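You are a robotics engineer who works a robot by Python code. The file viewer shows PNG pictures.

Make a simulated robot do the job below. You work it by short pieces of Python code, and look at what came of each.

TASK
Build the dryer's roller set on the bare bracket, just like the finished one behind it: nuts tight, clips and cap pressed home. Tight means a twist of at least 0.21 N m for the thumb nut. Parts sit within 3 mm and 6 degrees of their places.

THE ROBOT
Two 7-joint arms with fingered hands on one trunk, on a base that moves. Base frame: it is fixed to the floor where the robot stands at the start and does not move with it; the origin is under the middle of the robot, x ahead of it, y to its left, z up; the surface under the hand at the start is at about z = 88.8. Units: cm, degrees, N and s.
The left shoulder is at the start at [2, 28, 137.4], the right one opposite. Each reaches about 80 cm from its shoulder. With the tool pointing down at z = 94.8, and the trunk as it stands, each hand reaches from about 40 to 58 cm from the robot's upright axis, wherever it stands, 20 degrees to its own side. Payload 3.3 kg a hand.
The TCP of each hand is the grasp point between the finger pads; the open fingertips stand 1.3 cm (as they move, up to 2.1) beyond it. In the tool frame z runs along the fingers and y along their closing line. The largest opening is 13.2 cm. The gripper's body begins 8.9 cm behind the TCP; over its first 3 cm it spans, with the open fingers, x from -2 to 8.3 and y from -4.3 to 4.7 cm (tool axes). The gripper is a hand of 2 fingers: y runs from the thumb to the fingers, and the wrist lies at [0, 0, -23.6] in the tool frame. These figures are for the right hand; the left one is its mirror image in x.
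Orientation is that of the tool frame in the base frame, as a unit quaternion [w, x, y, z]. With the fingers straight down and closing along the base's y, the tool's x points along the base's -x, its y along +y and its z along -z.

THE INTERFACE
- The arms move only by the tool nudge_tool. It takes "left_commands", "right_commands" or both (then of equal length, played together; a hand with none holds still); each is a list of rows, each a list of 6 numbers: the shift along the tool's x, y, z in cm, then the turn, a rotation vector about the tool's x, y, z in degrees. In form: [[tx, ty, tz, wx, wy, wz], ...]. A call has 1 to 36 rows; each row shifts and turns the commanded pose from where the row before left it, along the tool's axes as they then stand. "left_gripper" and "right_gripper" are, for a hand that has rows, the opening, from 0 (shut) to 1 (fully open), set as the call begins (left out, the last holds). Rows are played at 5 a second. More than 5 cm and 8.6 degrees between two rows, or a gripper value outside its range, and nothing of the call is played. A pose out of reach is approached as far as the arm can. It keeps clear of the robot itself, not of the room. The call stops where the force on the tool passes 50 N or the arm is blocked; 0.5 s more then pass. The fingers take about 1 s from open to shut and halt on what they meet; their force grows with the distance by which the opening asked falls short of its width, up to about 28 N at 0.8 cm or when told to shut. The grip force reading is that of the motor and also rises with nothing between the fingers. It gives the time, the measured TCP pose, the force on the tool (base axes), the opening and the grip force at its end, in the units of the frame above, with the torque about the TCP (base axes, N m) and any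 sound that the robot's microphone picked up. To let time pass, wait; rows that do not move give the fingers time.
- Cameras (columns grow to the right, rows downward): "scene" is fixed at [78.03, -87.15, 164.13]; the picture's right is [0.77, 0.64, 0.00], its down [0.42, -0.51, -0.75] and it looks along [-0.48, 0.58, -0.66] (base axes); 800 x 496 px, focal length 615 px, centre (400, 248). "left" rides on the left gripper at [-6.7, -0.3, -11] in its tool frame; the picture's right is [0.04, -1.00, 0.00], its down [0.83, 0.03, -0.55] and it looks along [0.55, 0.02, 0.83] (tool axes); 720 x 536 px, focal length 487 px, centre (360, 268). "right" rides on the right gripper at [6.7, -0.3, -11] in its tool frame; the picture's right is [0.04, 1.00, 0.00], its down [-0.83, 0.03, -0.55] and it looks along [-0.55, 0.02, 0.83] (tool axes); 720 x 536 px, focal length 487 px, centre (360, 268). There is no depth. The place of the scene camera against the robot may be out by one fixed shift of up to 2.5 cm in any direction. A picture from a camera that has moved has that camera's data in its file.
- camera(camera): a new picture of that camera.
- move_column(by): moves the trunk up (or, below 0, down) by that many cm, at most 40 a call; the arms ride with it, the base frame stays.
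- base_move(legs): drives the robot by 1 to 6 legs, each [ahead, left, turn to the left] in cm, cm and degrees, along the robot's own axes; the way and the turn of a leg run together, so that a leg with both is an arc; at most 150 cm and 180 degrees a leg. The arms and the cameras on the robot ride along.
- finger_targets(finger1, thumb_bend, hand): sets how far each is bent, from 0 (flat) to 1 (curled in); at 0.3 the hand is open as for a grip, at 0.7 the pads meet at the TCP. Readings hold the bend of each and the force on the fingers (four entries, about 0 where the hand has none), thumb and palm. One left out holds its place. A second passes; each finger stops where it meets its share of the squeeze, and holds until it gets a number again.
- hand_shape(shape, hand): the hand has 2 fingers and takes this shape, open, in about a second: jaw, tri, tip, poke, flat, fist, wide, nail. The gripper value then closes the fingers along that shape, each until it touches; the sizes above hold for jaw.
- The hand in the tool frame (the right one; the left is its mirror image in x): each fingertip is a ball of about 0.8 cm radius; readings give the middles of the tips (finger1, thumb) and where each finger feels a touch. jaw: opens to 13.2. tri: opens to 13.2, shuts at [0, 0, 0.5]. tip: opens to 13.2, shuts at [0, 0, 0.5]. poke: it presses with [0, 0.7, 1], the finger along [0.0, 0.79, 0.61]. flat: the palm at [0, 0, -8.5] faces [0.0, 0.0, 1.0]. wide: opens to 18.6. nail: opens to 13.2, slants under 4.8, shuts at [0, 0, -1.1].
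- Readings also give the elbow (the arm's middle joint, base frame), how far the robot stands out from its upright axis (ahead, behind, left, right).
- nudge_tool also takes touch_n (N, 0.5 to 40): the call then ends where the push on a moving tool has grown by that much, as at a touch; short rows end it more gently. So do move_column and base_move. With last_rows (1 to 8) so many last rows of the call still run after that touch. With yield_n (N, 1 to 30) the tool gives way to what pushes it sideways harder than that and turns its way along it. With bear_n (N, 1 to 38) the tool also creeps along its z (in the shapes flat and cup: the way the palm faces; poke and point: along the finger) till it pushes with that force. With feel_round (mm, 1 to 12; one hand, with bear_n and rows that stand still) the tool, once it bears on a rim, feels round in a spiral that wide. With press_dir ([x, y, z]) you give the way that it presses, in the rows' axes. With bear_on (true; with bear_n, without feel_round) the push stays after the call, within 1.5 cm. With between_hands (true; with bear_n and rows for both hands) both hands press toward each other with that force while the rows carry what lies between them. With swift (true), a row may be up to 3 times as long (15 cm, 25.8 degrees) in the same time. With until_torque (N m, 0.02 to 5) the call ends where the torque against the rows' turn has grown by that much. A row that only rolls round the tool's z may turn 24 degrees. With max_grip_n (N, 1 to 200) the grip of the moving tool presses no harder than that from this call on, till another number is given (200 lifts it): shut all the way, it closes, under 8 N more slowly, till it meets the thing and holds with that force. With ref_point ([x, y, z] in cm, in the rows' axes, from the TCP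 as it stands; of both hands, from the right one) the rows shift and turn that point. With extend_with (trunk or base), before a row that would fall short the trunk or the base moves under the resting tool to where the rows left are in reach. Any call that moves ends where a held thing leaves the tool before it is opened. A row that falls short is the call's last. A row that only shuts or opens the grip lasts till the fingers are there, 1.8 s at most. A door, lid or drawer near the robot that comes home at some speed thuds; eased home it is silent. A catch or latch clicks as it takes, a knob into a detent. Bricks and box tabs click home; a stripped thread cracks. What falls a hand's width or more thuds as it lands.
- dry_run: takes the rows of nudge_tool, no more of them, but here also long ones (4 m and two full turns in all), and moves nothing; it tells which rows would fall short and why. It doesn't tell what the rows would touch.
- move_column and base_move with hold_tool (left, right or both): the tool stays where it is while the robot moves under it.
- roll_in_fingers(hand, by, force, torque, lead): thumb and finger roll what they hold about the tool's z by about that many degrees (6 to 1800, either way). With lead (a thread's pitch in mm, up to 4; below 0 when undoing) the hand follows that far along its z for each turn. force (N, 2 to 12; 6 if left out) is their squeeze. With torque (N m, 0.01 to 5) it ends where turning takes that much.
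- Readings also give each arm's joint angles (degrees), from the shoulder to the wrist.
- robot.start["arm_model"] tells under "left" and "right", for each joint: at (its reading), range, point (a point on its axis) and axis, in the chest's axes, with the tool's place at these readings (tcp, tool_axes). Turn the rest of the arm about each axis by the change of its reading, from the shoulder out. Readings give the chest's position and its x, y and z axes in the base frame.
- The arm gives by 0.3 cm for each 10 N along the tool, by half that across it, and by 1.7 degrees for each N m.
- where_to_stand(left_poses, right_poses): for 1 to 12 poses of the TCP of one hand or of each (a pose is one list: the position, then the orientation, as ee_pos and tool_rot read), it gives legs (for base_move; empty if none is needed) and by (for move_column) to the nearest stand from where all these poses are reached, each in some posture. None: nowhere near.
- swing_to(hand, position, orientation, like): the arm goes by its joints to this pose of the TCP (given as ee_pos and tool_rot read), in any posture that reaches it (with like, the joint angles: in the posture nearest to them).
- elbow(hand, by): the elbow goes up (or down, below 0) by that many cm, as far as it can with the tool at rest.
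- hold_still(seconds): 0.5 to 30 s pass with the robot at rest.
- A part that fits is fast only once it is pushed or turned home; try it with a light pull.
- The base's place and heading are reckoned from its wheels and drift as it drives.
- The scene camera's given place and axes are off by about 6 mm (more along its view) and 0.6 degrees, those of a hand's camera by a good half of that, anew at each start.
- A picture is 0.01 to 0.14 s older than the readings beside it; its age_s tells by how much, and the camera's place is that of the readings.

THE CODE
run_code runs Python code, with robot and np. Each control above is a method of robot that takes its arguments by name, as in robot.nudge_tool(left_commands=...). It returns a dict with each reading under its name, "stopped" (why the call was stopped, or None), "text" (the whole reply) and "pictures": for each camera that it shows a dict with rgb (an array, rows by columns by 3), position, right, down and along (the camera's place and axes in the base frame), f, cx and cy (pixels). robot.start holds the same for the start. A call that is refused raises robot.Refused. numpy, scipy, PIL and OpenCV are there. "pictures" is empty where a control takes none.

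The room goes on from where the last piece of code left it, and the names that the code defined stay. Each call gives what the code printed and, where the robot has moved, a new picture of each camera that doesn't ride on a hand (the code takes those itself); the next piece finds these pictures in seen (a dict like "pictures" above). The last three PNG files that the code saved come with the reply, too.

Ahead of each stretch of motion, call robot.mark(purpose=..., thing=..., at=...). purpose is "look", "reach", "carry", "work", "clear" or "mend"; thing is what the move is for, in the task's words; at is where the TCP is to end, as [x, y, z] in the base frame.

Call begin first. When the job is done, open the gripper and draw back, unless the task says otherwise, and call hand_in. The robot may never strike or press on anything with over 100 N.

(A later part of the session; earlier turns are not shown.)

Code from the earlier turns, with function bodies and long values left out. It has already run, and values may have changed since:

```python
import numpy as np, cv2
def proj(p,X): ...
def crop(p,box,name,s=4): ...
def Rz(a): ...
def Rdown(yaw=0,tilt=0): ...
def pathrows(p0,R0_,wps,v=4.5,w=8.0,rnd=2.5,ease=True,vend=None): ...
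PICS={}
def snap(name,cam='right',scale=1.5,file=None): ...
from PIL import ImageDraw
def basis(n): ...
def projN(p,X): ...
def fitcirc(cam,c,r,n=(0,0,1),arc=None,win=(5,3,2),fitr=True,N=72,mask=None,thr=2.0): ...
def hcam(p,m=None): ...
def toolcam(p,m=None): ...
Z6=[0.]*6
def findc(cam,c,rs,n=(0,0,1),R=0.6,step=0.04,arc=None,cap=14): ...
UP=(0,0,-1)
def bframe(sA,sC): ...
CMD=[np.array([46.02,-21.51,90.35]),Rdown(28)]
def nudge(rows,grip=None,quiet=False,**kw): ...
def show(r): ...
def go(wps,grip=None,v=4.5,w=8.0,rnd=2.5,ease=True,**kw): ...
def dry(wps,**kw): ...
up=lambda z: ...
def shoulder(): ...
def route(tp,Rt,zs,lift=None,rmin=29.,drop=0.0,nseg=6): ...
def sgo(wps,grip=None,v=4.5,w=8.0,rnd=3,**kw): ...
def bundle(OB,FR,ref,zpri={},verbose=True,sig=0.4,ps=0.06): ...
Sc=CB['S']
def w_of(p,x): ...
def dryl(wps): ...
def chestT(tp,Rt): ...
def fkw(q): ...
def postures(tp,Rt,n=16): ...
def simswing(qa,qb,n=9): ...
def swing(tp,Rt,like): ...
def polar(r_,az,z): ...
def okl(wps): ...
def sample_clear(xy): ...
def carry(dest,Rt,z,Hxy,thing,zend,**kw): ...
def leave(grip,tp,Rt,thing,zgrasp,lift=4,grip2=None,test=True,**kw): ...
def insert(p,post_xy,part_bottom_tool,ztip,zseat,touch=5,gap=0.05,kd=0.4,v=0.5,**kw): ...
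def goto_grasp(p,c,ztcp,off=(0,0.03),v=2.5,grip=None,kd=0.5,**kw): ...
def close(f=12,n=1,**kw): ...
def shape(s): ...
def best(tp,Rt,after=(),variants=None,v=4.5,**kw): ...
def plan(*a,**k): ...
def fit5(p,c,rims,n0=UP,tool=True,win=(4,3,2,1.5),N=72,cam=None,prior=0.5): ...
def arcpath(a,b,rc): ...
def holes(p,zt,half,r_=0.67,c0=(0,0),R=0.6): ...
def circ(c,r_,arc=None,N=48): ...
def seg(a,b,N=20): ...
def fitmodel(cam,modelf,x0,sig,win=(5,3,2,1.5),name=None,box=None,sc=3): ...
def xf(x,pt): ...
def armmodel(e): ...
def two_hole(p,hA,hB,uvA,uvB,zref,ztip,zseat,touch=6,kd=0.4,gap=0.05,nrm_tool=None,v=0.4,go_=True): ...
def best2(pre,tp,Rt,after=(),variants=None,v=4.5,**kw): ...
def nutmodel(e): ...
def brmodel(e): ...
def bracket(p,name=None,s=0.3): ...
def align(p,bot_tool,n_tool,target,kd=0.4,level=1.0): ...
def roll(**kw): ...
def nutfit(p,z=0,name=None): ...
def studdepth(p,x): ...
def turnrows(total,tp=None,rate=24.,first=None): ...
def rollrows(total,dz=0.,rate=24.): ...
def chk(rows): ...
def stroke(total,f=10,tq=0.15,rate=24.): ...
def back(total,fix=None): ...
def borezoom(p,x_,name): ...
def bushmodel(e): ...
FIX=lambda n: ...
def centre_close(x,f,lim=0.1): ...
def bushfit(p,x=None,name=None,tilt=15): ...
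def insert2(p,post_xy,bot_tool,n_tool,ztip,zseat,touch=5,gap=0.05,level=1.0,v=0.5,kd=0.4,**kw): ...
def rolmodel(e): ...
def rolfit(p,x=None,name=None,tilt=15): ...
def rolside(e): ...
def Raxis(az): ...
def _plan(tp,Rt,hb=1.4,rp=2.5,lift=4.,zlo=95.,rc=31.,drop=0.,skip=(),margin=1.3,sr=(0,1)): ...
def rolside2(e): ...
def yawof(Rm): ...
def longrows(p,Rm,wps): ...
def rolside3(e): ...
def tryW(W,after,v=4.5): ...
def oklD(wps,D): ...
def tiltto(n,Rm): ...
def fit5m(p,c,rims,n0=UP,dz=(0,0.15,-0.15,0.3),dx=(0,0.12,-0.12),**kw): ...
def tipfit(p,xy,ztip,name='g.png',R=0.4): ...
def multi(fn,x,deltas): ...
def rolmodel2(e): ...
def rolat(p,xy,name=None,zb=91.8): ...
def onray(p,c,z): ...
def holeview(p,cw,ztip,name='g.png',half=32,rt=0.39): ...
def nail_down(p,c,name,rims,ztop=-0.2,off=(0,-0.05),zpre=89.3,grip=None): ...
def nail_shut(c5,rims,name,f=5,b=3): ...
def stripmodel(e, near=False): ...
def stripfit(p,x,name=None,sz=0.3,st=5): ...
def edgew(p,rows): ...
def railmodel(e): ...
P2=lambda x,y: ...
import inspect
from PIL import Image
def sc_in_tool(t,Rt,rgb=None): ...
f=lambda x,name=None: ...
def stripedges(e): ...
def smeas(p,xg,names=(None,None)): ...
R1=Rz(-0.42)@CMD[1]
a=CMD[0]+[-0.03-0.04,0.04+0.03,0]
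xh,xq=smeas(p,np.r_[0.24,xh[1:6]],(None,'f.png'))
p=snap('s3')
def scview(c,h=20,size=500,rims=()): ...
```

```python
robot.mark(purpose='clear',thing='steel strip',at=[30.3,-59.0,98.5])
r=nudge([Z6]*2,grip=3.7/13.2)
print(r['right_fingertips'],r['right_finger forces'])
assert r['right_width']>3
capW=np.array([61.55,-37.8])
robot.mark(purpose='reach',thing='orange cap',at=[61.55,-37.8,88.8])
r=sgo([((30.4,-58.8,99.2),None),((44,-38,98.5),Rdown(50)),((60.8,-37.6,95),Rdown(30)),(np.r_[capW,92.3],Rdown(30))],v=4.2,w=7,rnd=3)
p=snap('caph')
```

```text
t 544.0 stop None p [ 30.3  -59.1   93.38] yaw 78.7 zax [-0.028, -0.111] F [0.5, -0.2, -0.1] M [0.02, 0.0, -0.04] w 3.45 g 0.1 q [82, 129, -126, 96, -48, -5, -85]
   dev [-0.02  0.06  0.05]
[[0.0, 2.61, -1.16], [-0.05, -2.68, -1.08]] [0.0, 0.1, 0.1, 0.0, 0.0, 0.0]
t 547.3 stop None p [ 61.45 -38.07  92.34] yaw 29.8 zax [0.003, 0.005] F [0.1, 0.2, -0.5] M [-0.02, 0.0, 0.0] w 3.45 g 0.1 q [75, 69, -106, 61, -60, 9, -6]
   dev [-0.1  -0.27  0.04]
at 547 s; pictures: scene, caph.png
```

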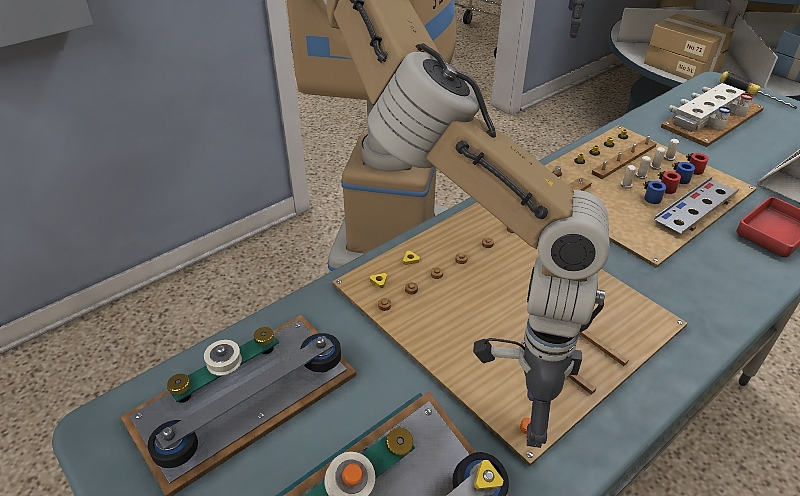

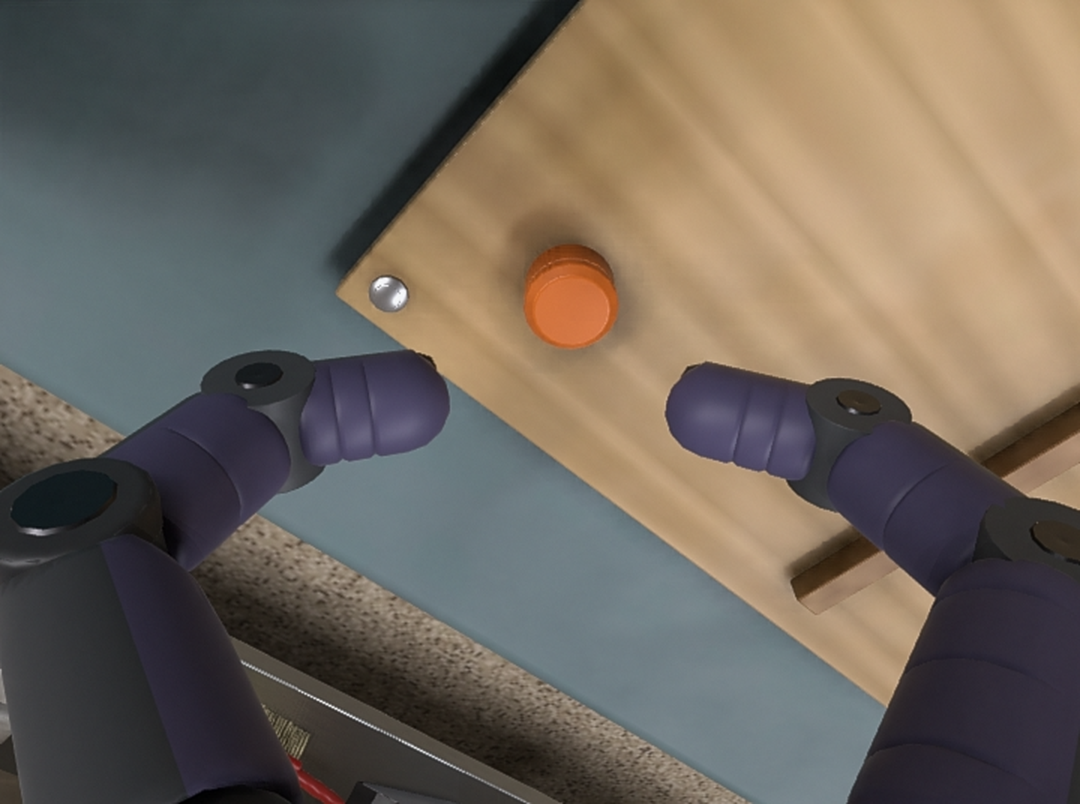

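```python
Sc['rgb']=seen['scene']['rgb']
def capmodel(e):
    r1,r2,ch,h,rb=e
    return [circ([0,0,0],r1,N=48),circ([0,0,ch],r2,(0,100),64),circ([0,0,h],rb,(0,55),64)]
hcam(p);c=p['Rt'].T@(np.r_[capW,90.1]-p['tcp'][0]);print(c)
tc=toolcam(p)
F=fitcirc(tc,onray(tc,381,203,c[2]) if False else findc(tc,c,[0.8],n=UP,R=0.6),0.8,n=UP);print(F['c'],F['r'],F['n'])
x=fitmodel(tc,capmodel,[*F['c'],0,0,0,F['r'],0.97,0.18,1.35,0.95],[1,1,.002,.01,.01,.01,.2,.2,.2,.5,.01],win=(4,3,2,1.5),name='f.png')
print(w_of(p,x[:3]))
crop(p,(330,145,430,245),'c.png',9)
```

```text
[-0.21  0.18  2.24]
[-0.05  0.31  2.24] 0.8039943808968814 0.6944444444444444
  model [-0.05  0.29  2.24  0.   -0.    0.    0.81  0.99  0.28  1.5   0.95] inliers 0.77
[ 61.36 -37.79  90.1 ]
at 547 s; pictures: f.png, c.png
```

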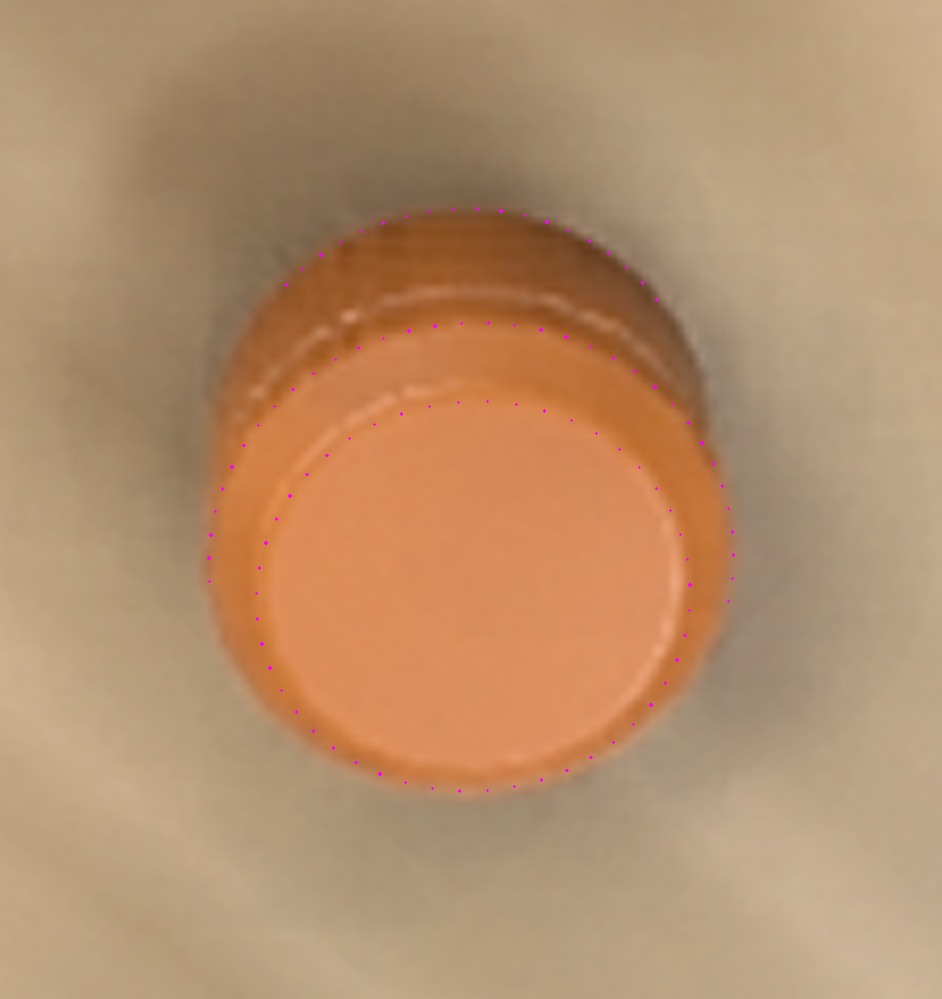

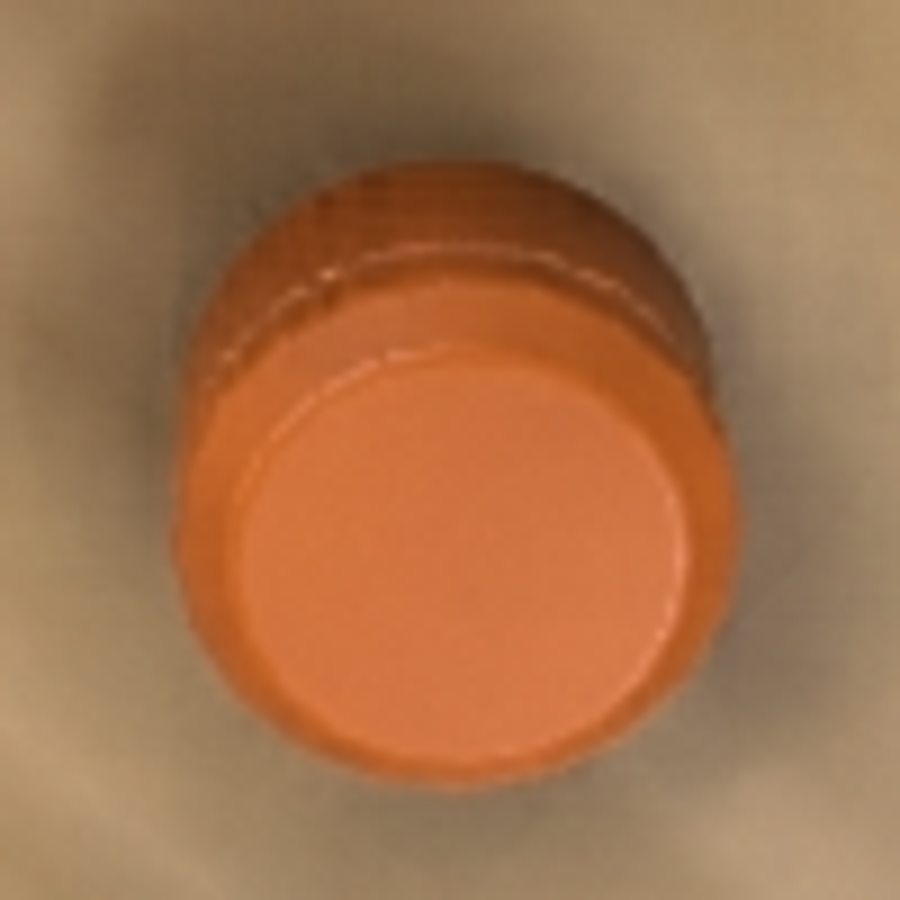

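```python
CAP=[0.81,0.99,0.25,1.45,0.95]
cW=w_of(p,x[:3])
r=goto_grasp(p,cW,88.75,off=(0,-0.08),v=1.3,touch_n=3)
p=snap('capg')
def capfit(p,c,name=None,sz=0.2,st=0.01):
    tc=toolcam(p)
    f=lambda x,name=None:fitmodel(tc,capmodel,[*x[:6],*CAP],[1,1,sz,st,st,.01]+[.002]*5,win=(5,3,2,1.5),name=name)
    x=multi(f,list(c)+[0,0,0][:6-len(c)],[(a,b) for a in(0,.12,-.12) for b in(0,.12,-.12)])
    if name: f(x,name)
    return x
x=capfit(p,p['Rt'].T@(cW-p['tcp'][0]) if hcam(p) else 0,'f.png');print(w_of(p,x[:3]),r['right_fingertips'])
```

```text
grasp correction [-0.17  0.25 -3.56]
t 549.1 stop None p [ 61.5  -37.65  88.77] yaw 29.9 zax [0.001, 0.002] F [0.0, -0.2, 0.3] M [0.01, 0.0, 0.01] w 3.45 g 0.0 q [68, 64, -106, 55, -54, 12, -6]
   dev [ 0.15 -0.03  0.02]
  model [ 0.01 -0.02 -1.2   0.   -0.   -0.    0.81  0.99  0.25  1.45  0.95] inliers 0.77
  model [-0.   -0.02 -1.18  0.   -0.   -0.    0.81  0.99  0.25  1.45  0.95] inliers 0.72
[ 61.5  -37.68  89.97] [[0.0, 2.61, -1.16], [-0.05, -2.68, -1.08]]
at 549 s; pictures: scene, capg.png, f.png
```

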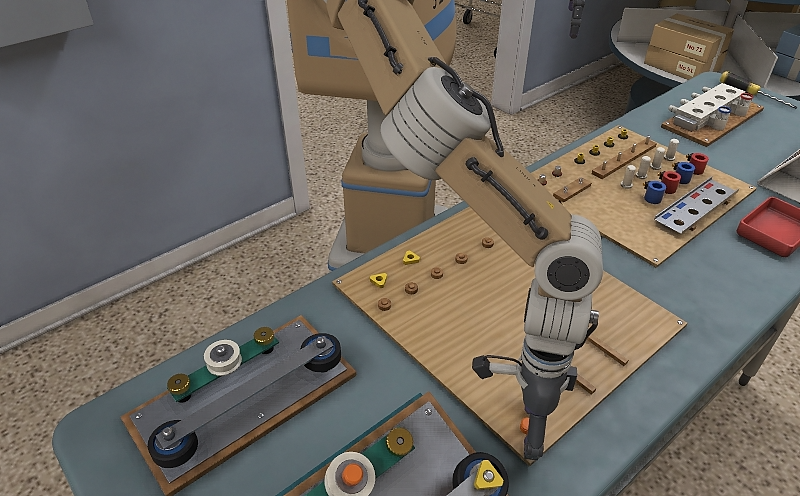

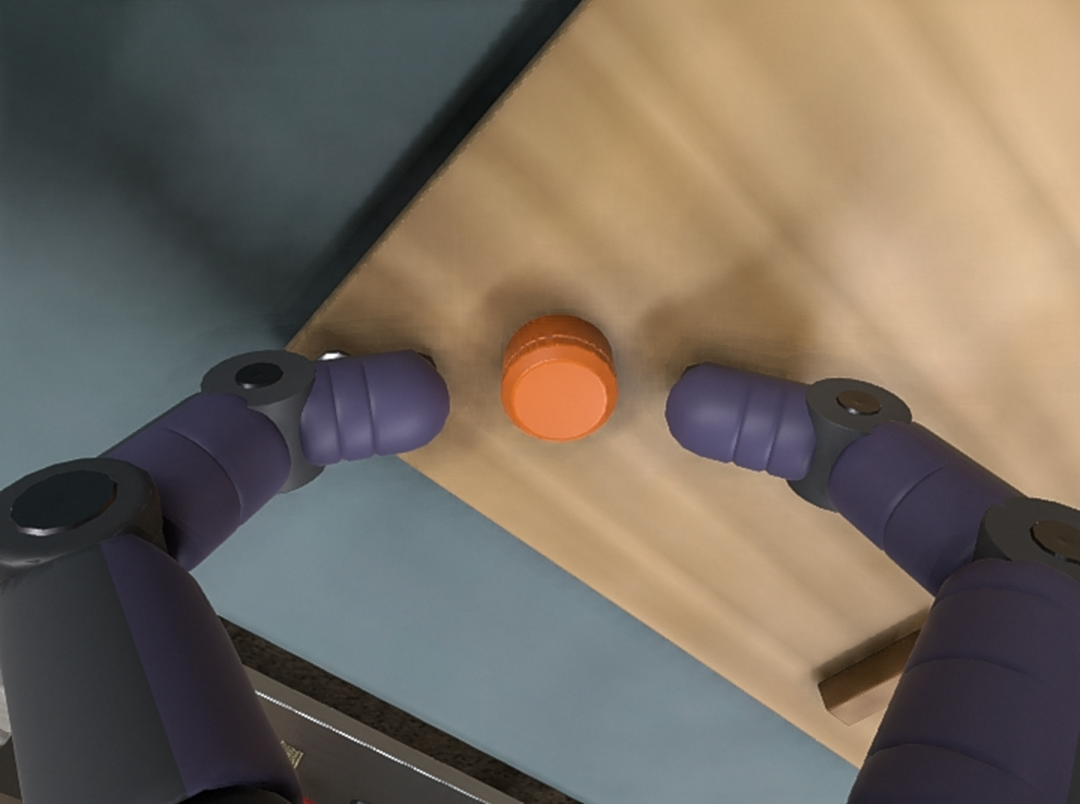

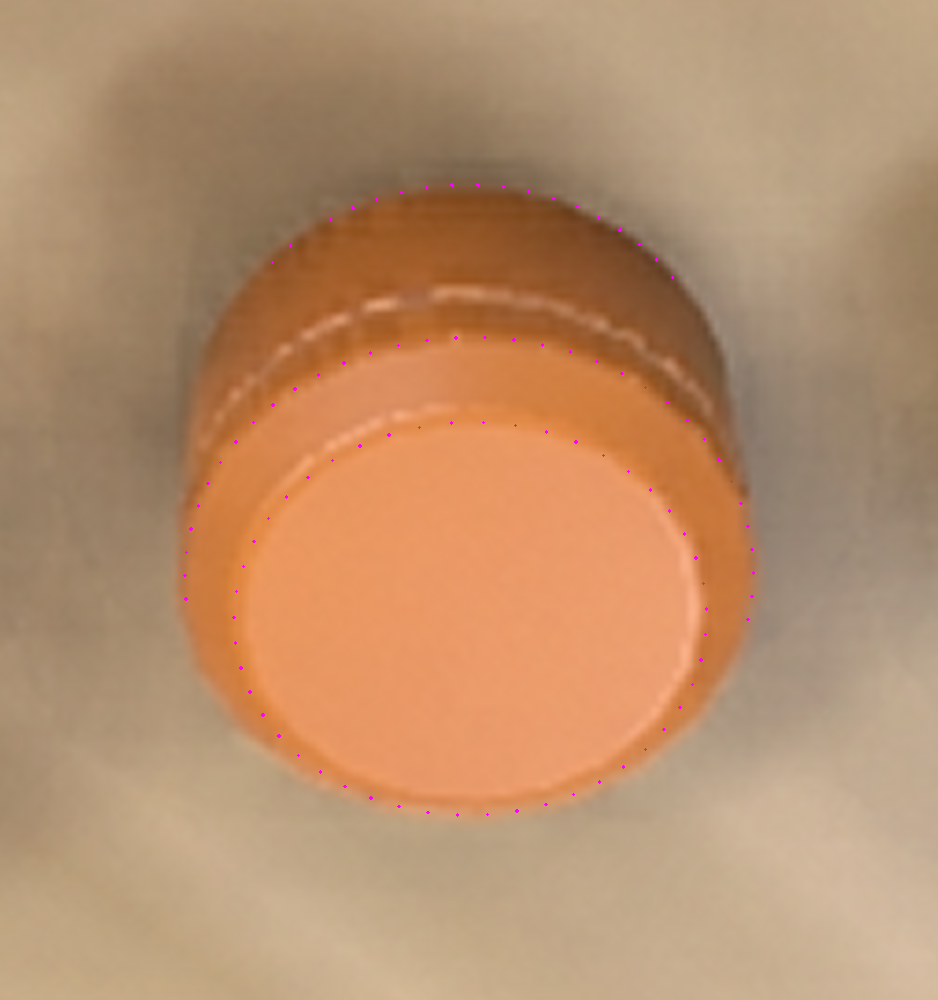

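```python
r=nudge([[0,0.02,0.2,0,0,0],[0,0,0.15,0,0,0]],touch_n=2.5)
r=close(9,n=2)
p=snap('capk');x=capfit(p,x[:3]-[0,0,.3],'f.png',st=5)
```

```text
t 550.3 stop stopped in row 2 (right hand): the force on the tool changed by as much as was asked; the commanded pose now lies on the row's line, as far along as the tool got p [ 61.59 -37.67  88.61] yaw 29.9 zax [0.003, 0.003] F [-0.2, 0.5, 0.7] M [0.0, 0.04, 0.03] w 3.48 g 0.1 q [68, 64, -106, 55, -54, 12, -6]
   >> stopped in row 2 (right hand): the force on the tool changed by as much as was asked; the commanded pose now lies on the row's line, as far along as the tool got
   dev [ 0.21 -0.06  0.2 ]
t 552.2 stop None p [ 61.58 -37.67  88.59] yaw 29.9 zax [0.003, 0.003] F [-0.1, -0.1, -0.1] M [-0.02, -0.03, -0.01] w 1.44 g 3.9 q [68, 64, -106, 55, -54, 12, -6]
   dev [-0.01  0.   -0.02]
   tips [[0.0, 1.45, -1.14], [-0.01, -1.7, -1.15]] [3.3, 0.0, 0.0, 0.0, 3.9, 0.1]
  model [ 0.13 -0.15 -1.49  0.17 -1.17  0.    0.81  0.99  0.25  1.45  0.95] inliers 0.77
  model [ 0.13 -0.16 -1.49  0.11 -1.19  0.    0.81  0.99  0.25  1.45  0.95] inliers 0.75
at 552 s; pictures: scene, capk.png, f.png
```

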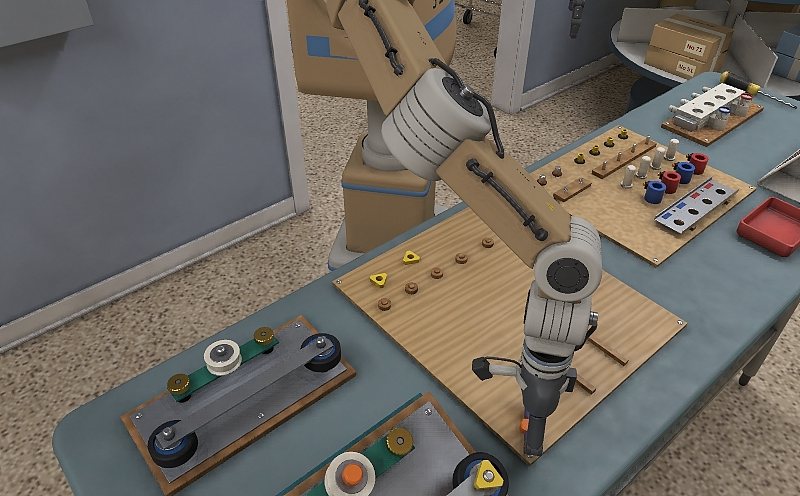

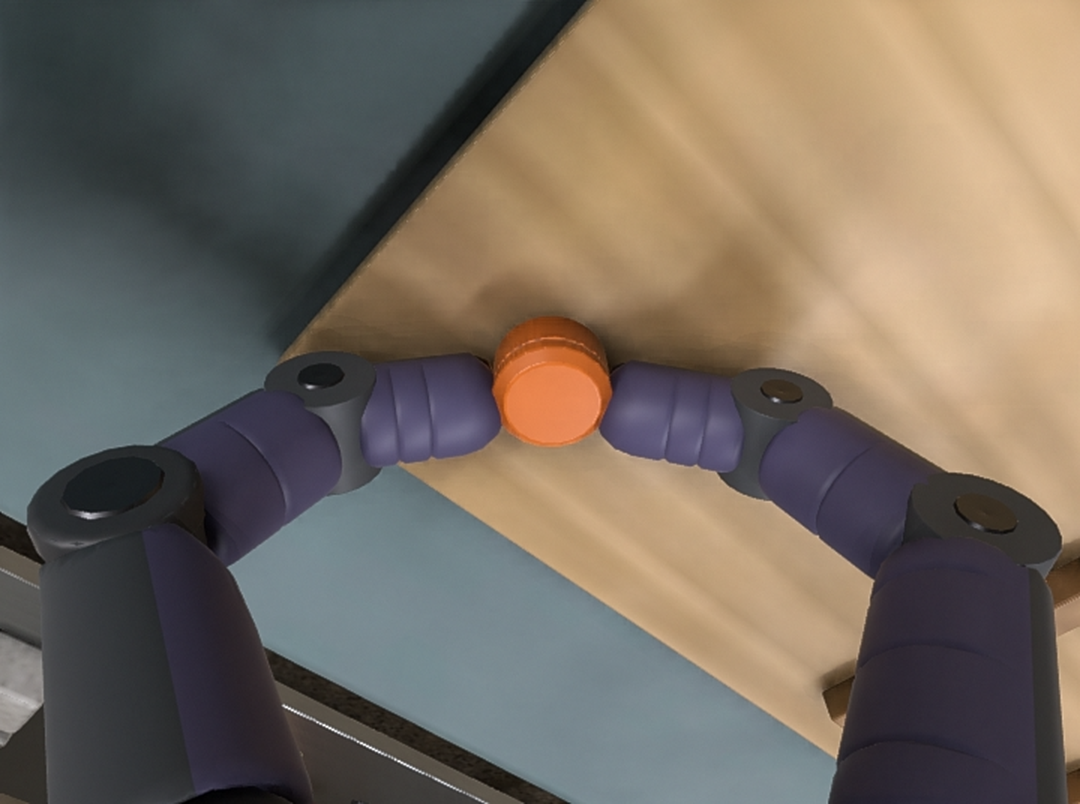

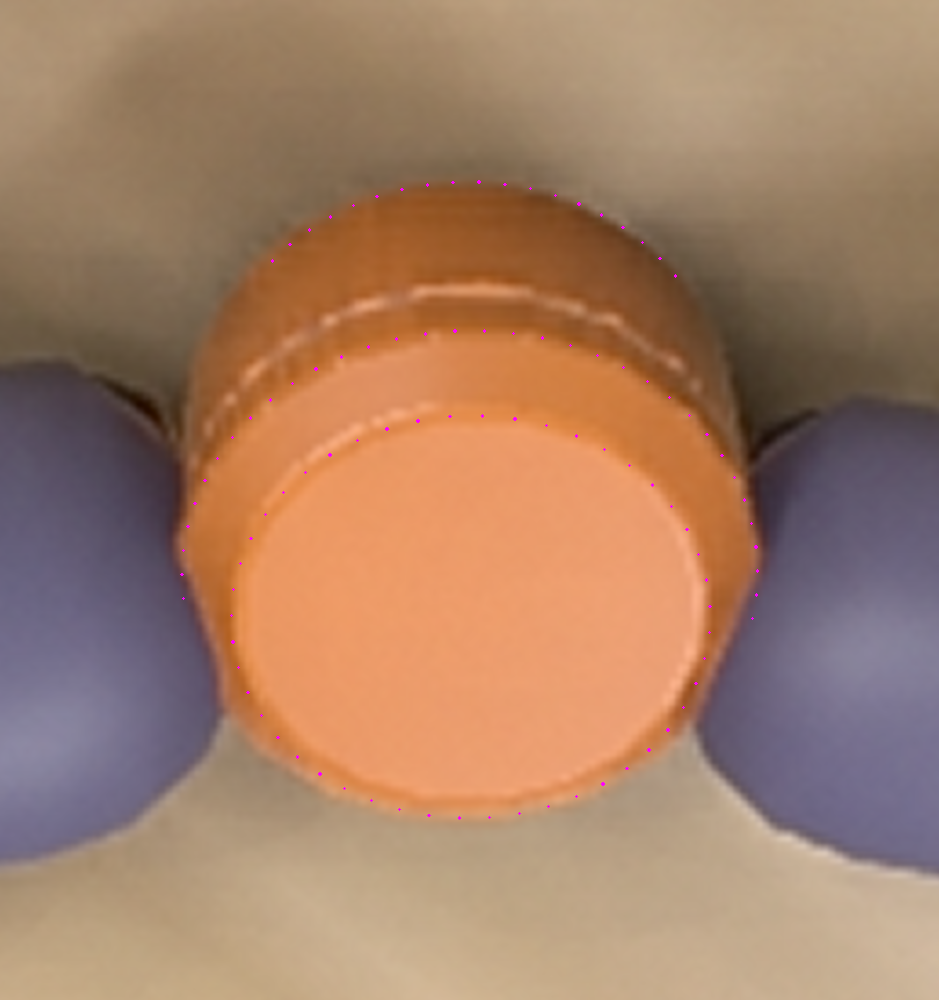

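```python
pin=np.array([22.15,-57.5])
robot.mark(purpose='carry',thing='orange cap',at=[22.15,-57.5,94.1])
r=nudge([[0,0,0,0,0,0],[0,0,-0.3,0,0,0],[0,0,-0.7,0,0,0],[0,0,-1.0,0,0,0]]);print(r['right_finger forces'],r['right_fingertips'])
p=snap('capl',scale=0);x=capfit(p,x[:6],'f.png',st=5)
assert r['right_grasp_force']>3 and abs(x[2]+1.45)<0.3 and abs(x[0])<0.4
Rp=Rdown(72);off=Rp@np.array([x[0],x[1],0]);tg=np.r_[pin-off[:2],96.1]
r=sgo([((60.8,-37.5,95),None),((42,-37,98.5),Rdown(50)),(tg+[1.2,1.2,2.3],Rp),(tg,Rp)],v=3.8,w=7,rnd=3)
p=snap('cap1');x=capfit(p,x[:6],'f.png',st=5)
```

```text
t 553.4 stop None p [ 61.41 -37.62  90.44] yaw 29.9 zax [0.006, -0.0] F [0.1, -0.4, -0.4] M [0.01, 0.01, 0.0] w 1.48 g 3.8 q [71, 67, -105, 59, -57, 10, -6]
   dev [-0.17  0.06 -0.16]
[3.1, 0.0, 0.0, 0.0, 3.4, 0.0] [[0.0, 1.45, -1.14], [-0.02, -1.78, -1.17]]
  model [ 0.08 -0.15 -1.43  1.4  -0.22  0.    0.81  0.99  0.25  1.45  0.95] inliers 0.79
  model [ 0.07 -0.15 -1.41  1.63 -0.09  0.    0.81  0.99  0.25  1.45  0.95] inliers 0.77
t 557.1 stop None p [ 21.99 -57.34  96.04] yaw 71.9 zax [-0.001, -0.006] F [-0.2, -0.3, 0.7] M [-0.01, 0.01, 0.01] w 1.34 g 4.2 q [68, 140, -129, 104, -35, 5, -83]
   dev [-0.04  0.03 -0.06]
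  model [ 0.28 -0.18 -1.6   2.54 -1.06  0.    0.81  0.99  0.25  1.45  0.95] inliers 0.75
  model [ 0.3  -0.18 -1.63  2.7  -1.15  0.    0.81  0.99  0.25  1.45  0.95] inliers 0.75
at 557 s; pictures: scene, cap1.png, f.png
```

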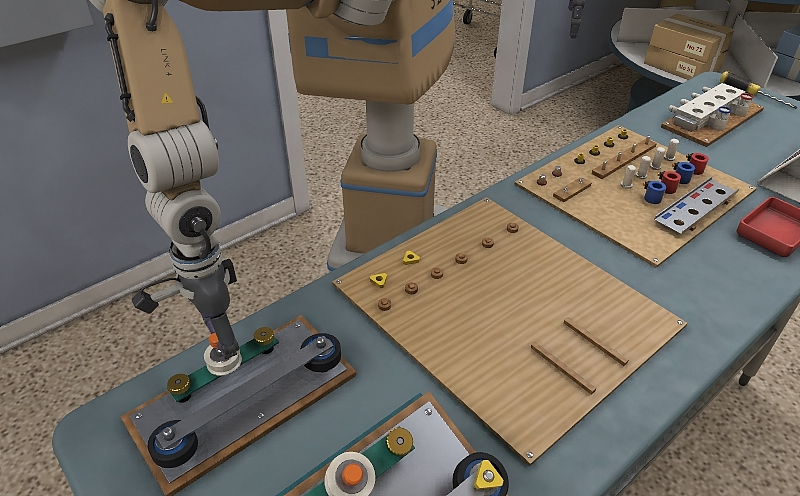

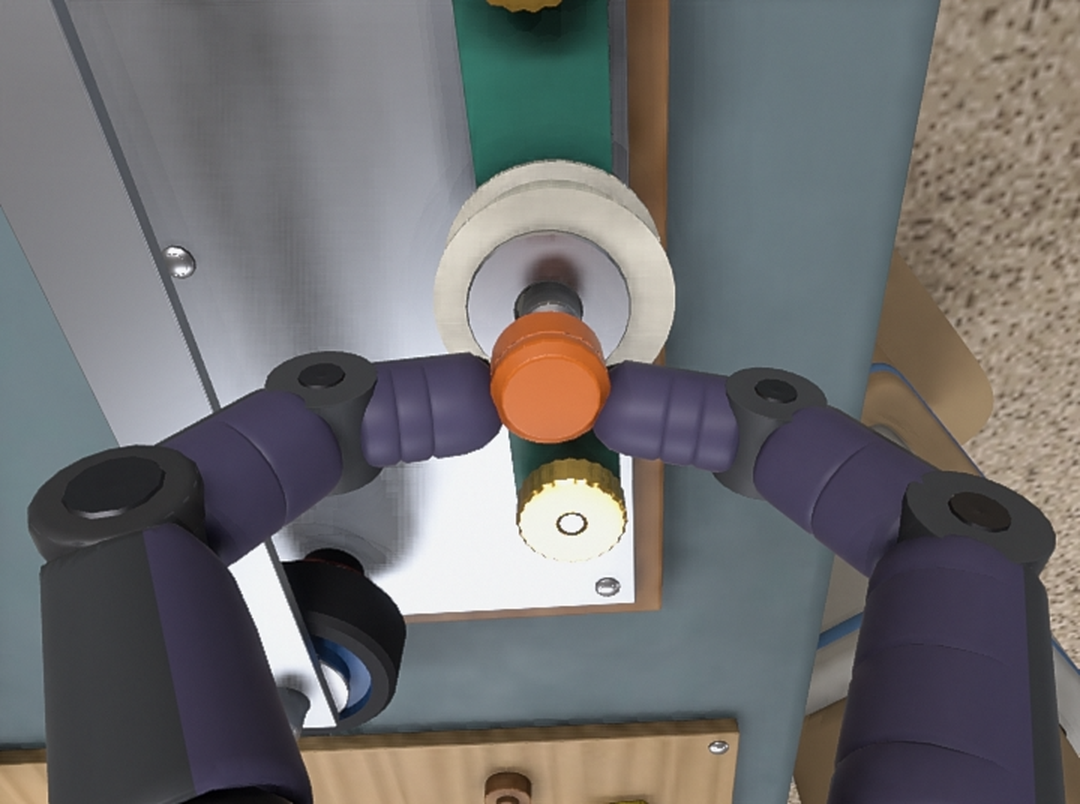

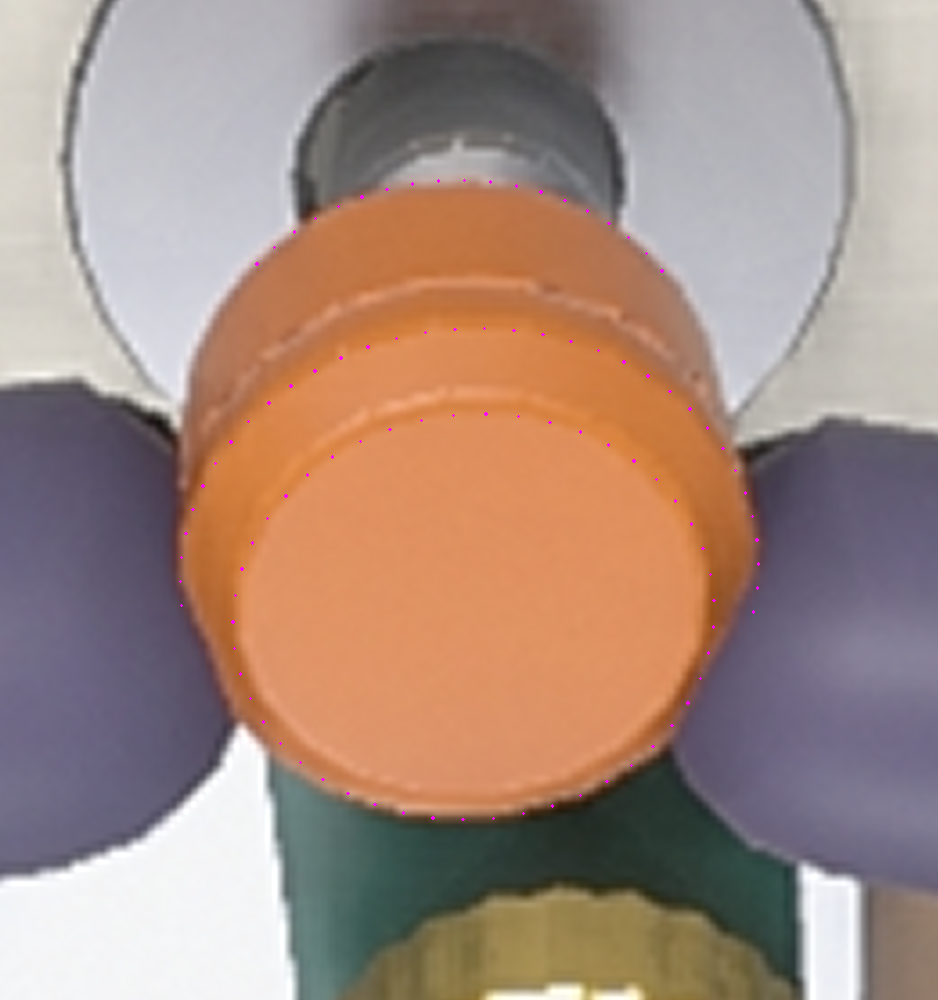

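```python
b=bracket(p);print(b['pin'])
cam=hcam(p)
def pinmodel(e):
    zt=e[0]
    return [circ([0,0,-0.22-zt],0.6,(0,50),72)]
tc=toolcam(p)
def wfit(xy,z,r_,arc,fitr=False):
    c=p['Rt'].T@(np.r_[xy,z]-p['tcp'][0]);n=p['Rt'].T@[0,0,1.]
    c=findc(tc,c,[r_],n=n,R=0.35,arc=arc);F=fitcirc(tc,c,r_,n=n,arc=arc,win=(3,2,1.5),fitr=fitr);w_=w_of(p,F['c']);print(z,r_,'->',w_,'r %.2f n %.2f'%(F['r'],F['n']));return F
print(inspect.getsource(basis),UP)
Fs=[wfit(pin,94.05,1.62,(0,110),True),wfit(pin,93.8,2.45,(0,110),True),wfit(pin,94.05,0.66,(0,90),True)]
print('cap bottom',w_of(p,xf(x,[0,0,1.45])),'top',w_of(p,x[:3]))
def ovl(p,items,box,name,cam=None):
    cam=cam or hcam(p);sc=1000/(box[3]-box[1]);im=Image.fromarray((255*(cam['rgb']/255.)**0.75).astype(np.uint8)).transform((int((box[2]-box[0])*sc),1000),Image.EXTENT,box,Image.BICUBIC);d=ImageDraw.Draw(im)
    th=np.linspace(0,2*np.pi,49)
    for xy,z,rr,col in items:
        for pt in (projN(cam,np.r_[xy[:2],z]+rr*np.stack([np.cos(th),np.sin(th),0*th],1))-box[:2])*sc: d.ellipse([pt[0]-1.5,pt[1]-1.5,pt[0]+1.5,pt[1]+1.5],fill=col)
    im.save(name)
pb=b['pin'][:2]+[.09,-.04]
ovl(p,[(pb,94.05,0.6,'lime'),(pb,94.68,0.6,'blue'),(pb,94.9,0.39,'magenta')],(320,170,410,250),'g.png')
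Sc['rgb']=seen['scene']['rgb'];ct=w_of(p,x[:3]);cbm=w_of(p,xf(x,[0,0,1.45]))
ovl(p,[(pb,94.05,0.6,'lime'),(pb,94.9,0.39,'magenta'),(ct,ct[2],0.81,'blue'),(cbm,cbm[2],0.95,'blue')],(195,320,250,375),'h.png',Sc)
```

```text
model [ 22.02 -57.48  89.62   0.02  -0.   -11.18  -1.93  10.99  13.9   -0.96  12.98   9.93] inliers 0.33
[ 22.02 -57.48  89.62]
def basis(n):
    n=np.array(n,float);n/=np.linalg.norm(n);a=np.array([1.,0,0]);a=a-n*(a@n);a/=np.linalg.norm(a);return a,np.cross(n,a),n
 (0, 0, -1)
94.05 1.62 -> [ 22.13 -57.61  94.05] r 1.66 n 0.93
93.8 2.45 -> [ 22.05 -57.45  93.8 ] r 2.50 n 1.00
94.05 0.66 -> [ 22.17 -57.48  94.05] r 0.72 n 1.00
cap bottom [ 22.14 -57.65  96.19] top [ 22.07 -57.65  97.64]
at 557 s; pictures: g.png, h.png
```

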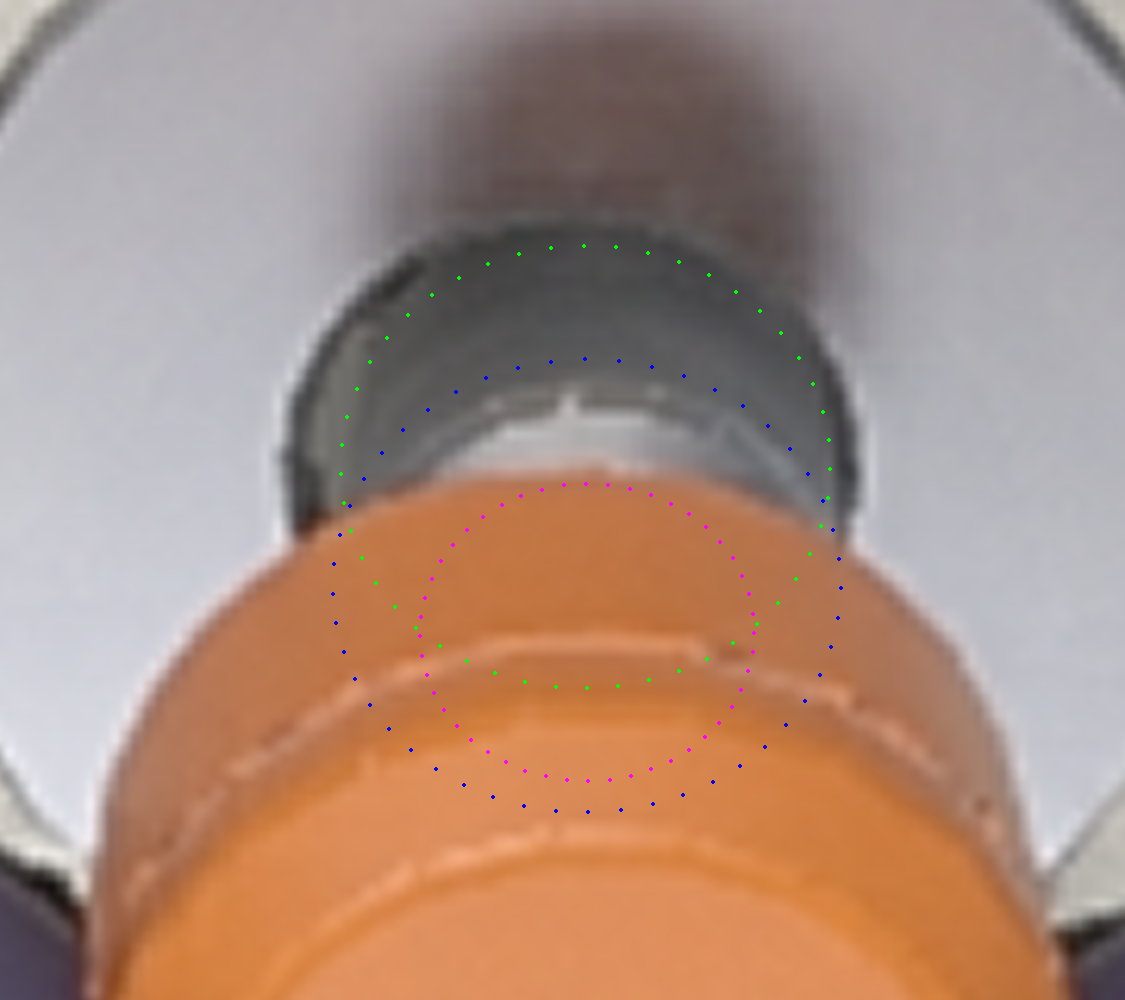

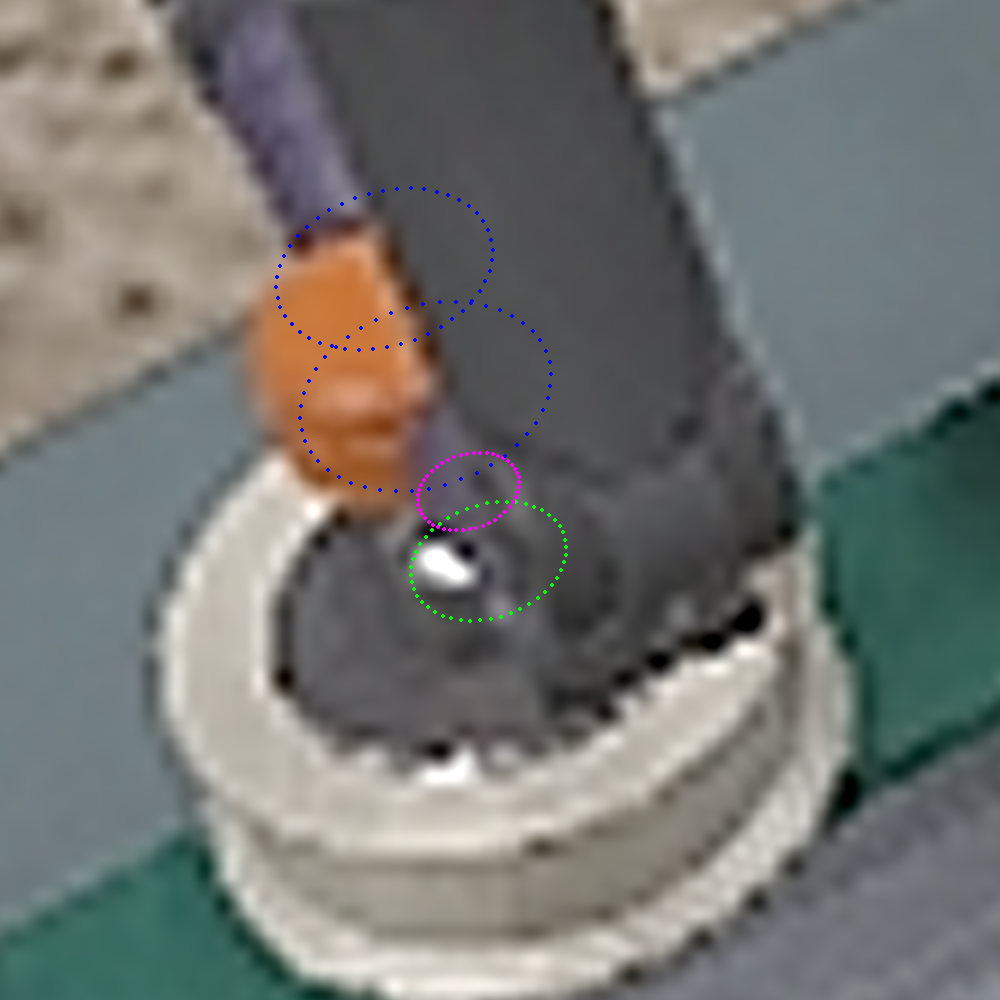

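```python
a=CMD[0]+[-0.04-0.01,0.13+0.01,0]
r=nudge(pathrows(CMD[0],CMD[1],[(a-[0,0,0.6],None),(a-[0,0,2.0],None)],v=0.3,w=1,rnd=0.2,ease=False),touch_n=2.5)
print(r['right_fingertips'],r['right_finger forces']);print([l for l in r['text'].split('\n') if 'sound' in l or 'heard' in l])
p=snap('cap2');x=capfit(p,x[:6],'f.png',st=5);print('cap bottom',w_of(p,xf(x,[0,0,1.45])),'top',w_of(p,x[:3]))
```

```text
t 559.0 stop None p [ 21.93 -57.41  94.25] yaw 71.9 zax [0.002, -0.006] F [-0.1, 0.7, 0.8] M [0.01, 0.02, 0.03] w 1.35 g 3.8 q [71, 139, -132, 102, -34, 4, -84]
   dev [-0.04 -0.19  0.17]
[[0.0, 1.34, -1.12], [0.01, -1.67, -1.24]] [3.6, 0.1, 0.1, 0.1, 3.7, 0.1]
[]
  model [ 0.36 -0.18 -1.51  2.37 -8.79 -0.    0.81  0.99  0.25  1.45  0.95] inliers 0.86
  model [ 0.36 -0.18 -1.5   2.44 -9.02 -0.    0.81  0.99  0.25  1.45  0.95] inliers 0.84
cap bottom [ 22.11 -57.62  94.33] top [ 21.99 -57.8   95.76]
at 559 s; pictures: scene, cap2.png, f.png
```

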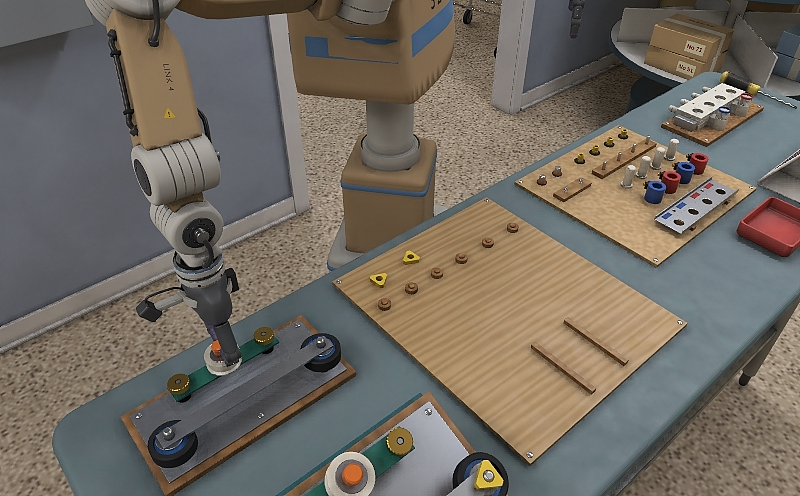

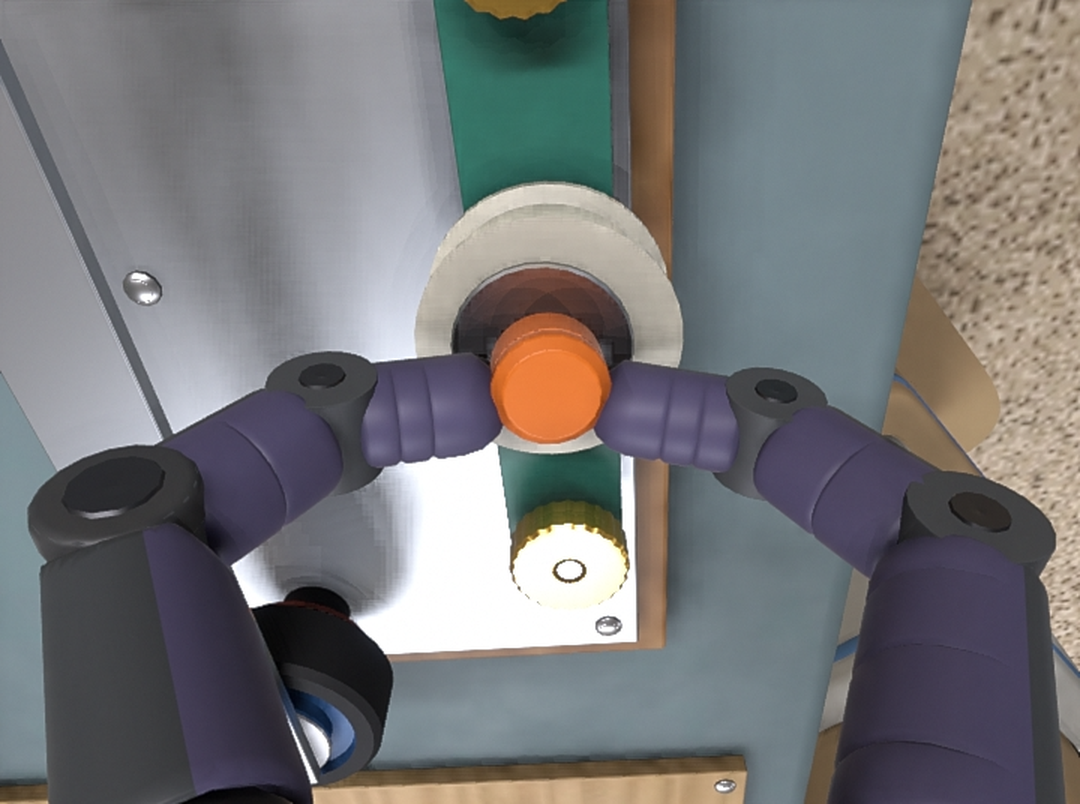

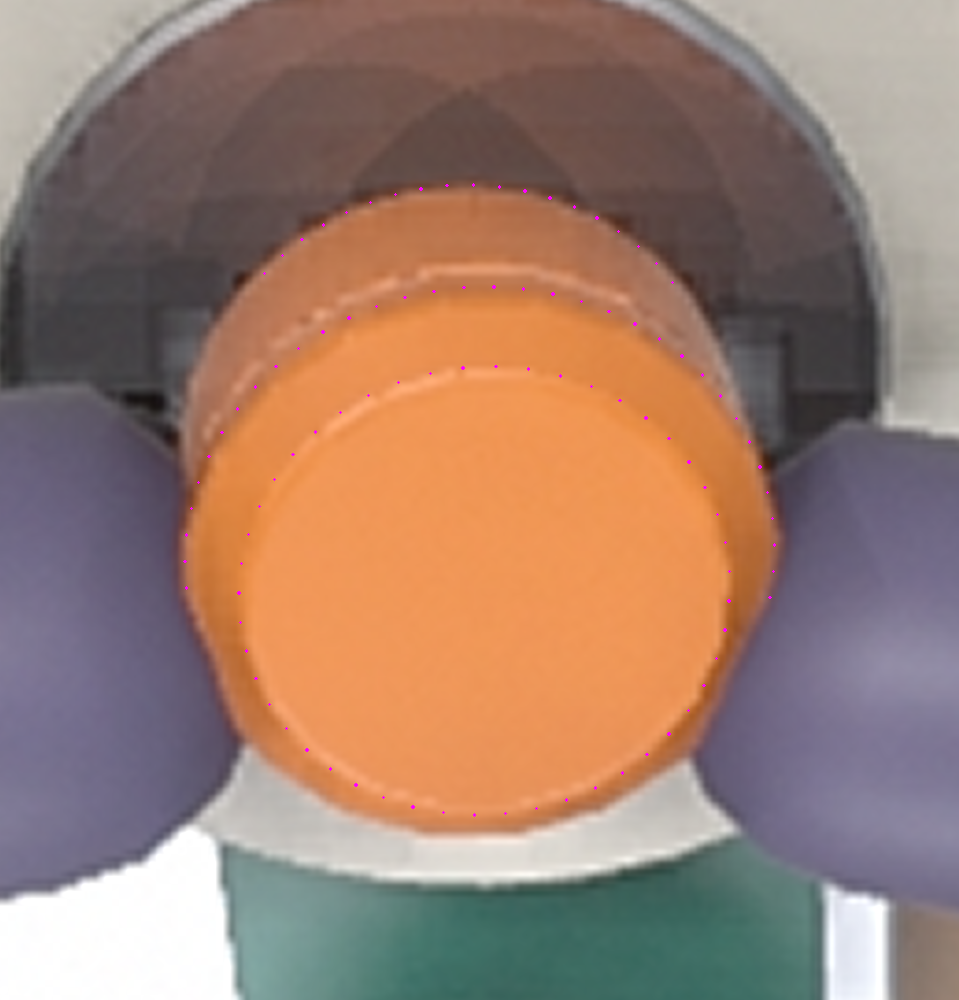

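```python
r=nudge([[-0.2,0.02,0.03,0,0,0],[-0.12,0.02,0.1,0,0,0],[0,0,0.12,0,0,0],[0,0,0.1,0,0,0]],touch_n=3.5)
print(r['right_fingertips'],r['right_finger forces']);print([l for l in r['text'].split('\n') if 'sound' in l or 'heard' in l])
p=snap('cap3');x=capfit(p,[0.3,-.18,-1.5,1,-3,0],'f.png',st=5);print('cap bottom',w_of(p,xf(x,[0,0,1.45])),'top',w_of(p,x[:3]))
F=wfit(pin,93.8,2.5,(0,80),True) if (tc:=toolcam(p)) else 0
```

```text
t 560.1 stop None p [ 22.12 -56.96  93.92] yaw 71.9 zax [0.002, -0.006] F [1.2, -1.1, 0.5] M [0.01, 0.0, -0.02] w 1.35 g 4.6 q [72, 138, -133, 103, -33, 3, -84]
   dev [ 0.1  -0.01  0.14]
[[0.0, 1.34, -1.12], [0.01, -1.67, -1.24]] [2.6, 0.0, 0.0, 0.0, 3.8, 0.1]
[]
  model [ 0.26 -0.18 -1.47  0.89 -1.03  0.    0.81  0.99  0.25  1.45  0.95] inliers 0.58
  model [ 0.28 -0.21 -1.52 -0.01 -0.4   0.    0.81  0.99  0.25  1.45  0.95] inliers 0.54
cap bottom [ 22.24 -57.25  93.94] top [ 22.21 -57.26  95.39]
93.8 2.5 -> [ 22.19 -57.57  93.8 ] r 2.48 n 0.97
at 560 s; pictures: scene, cap3.png, f.png
```

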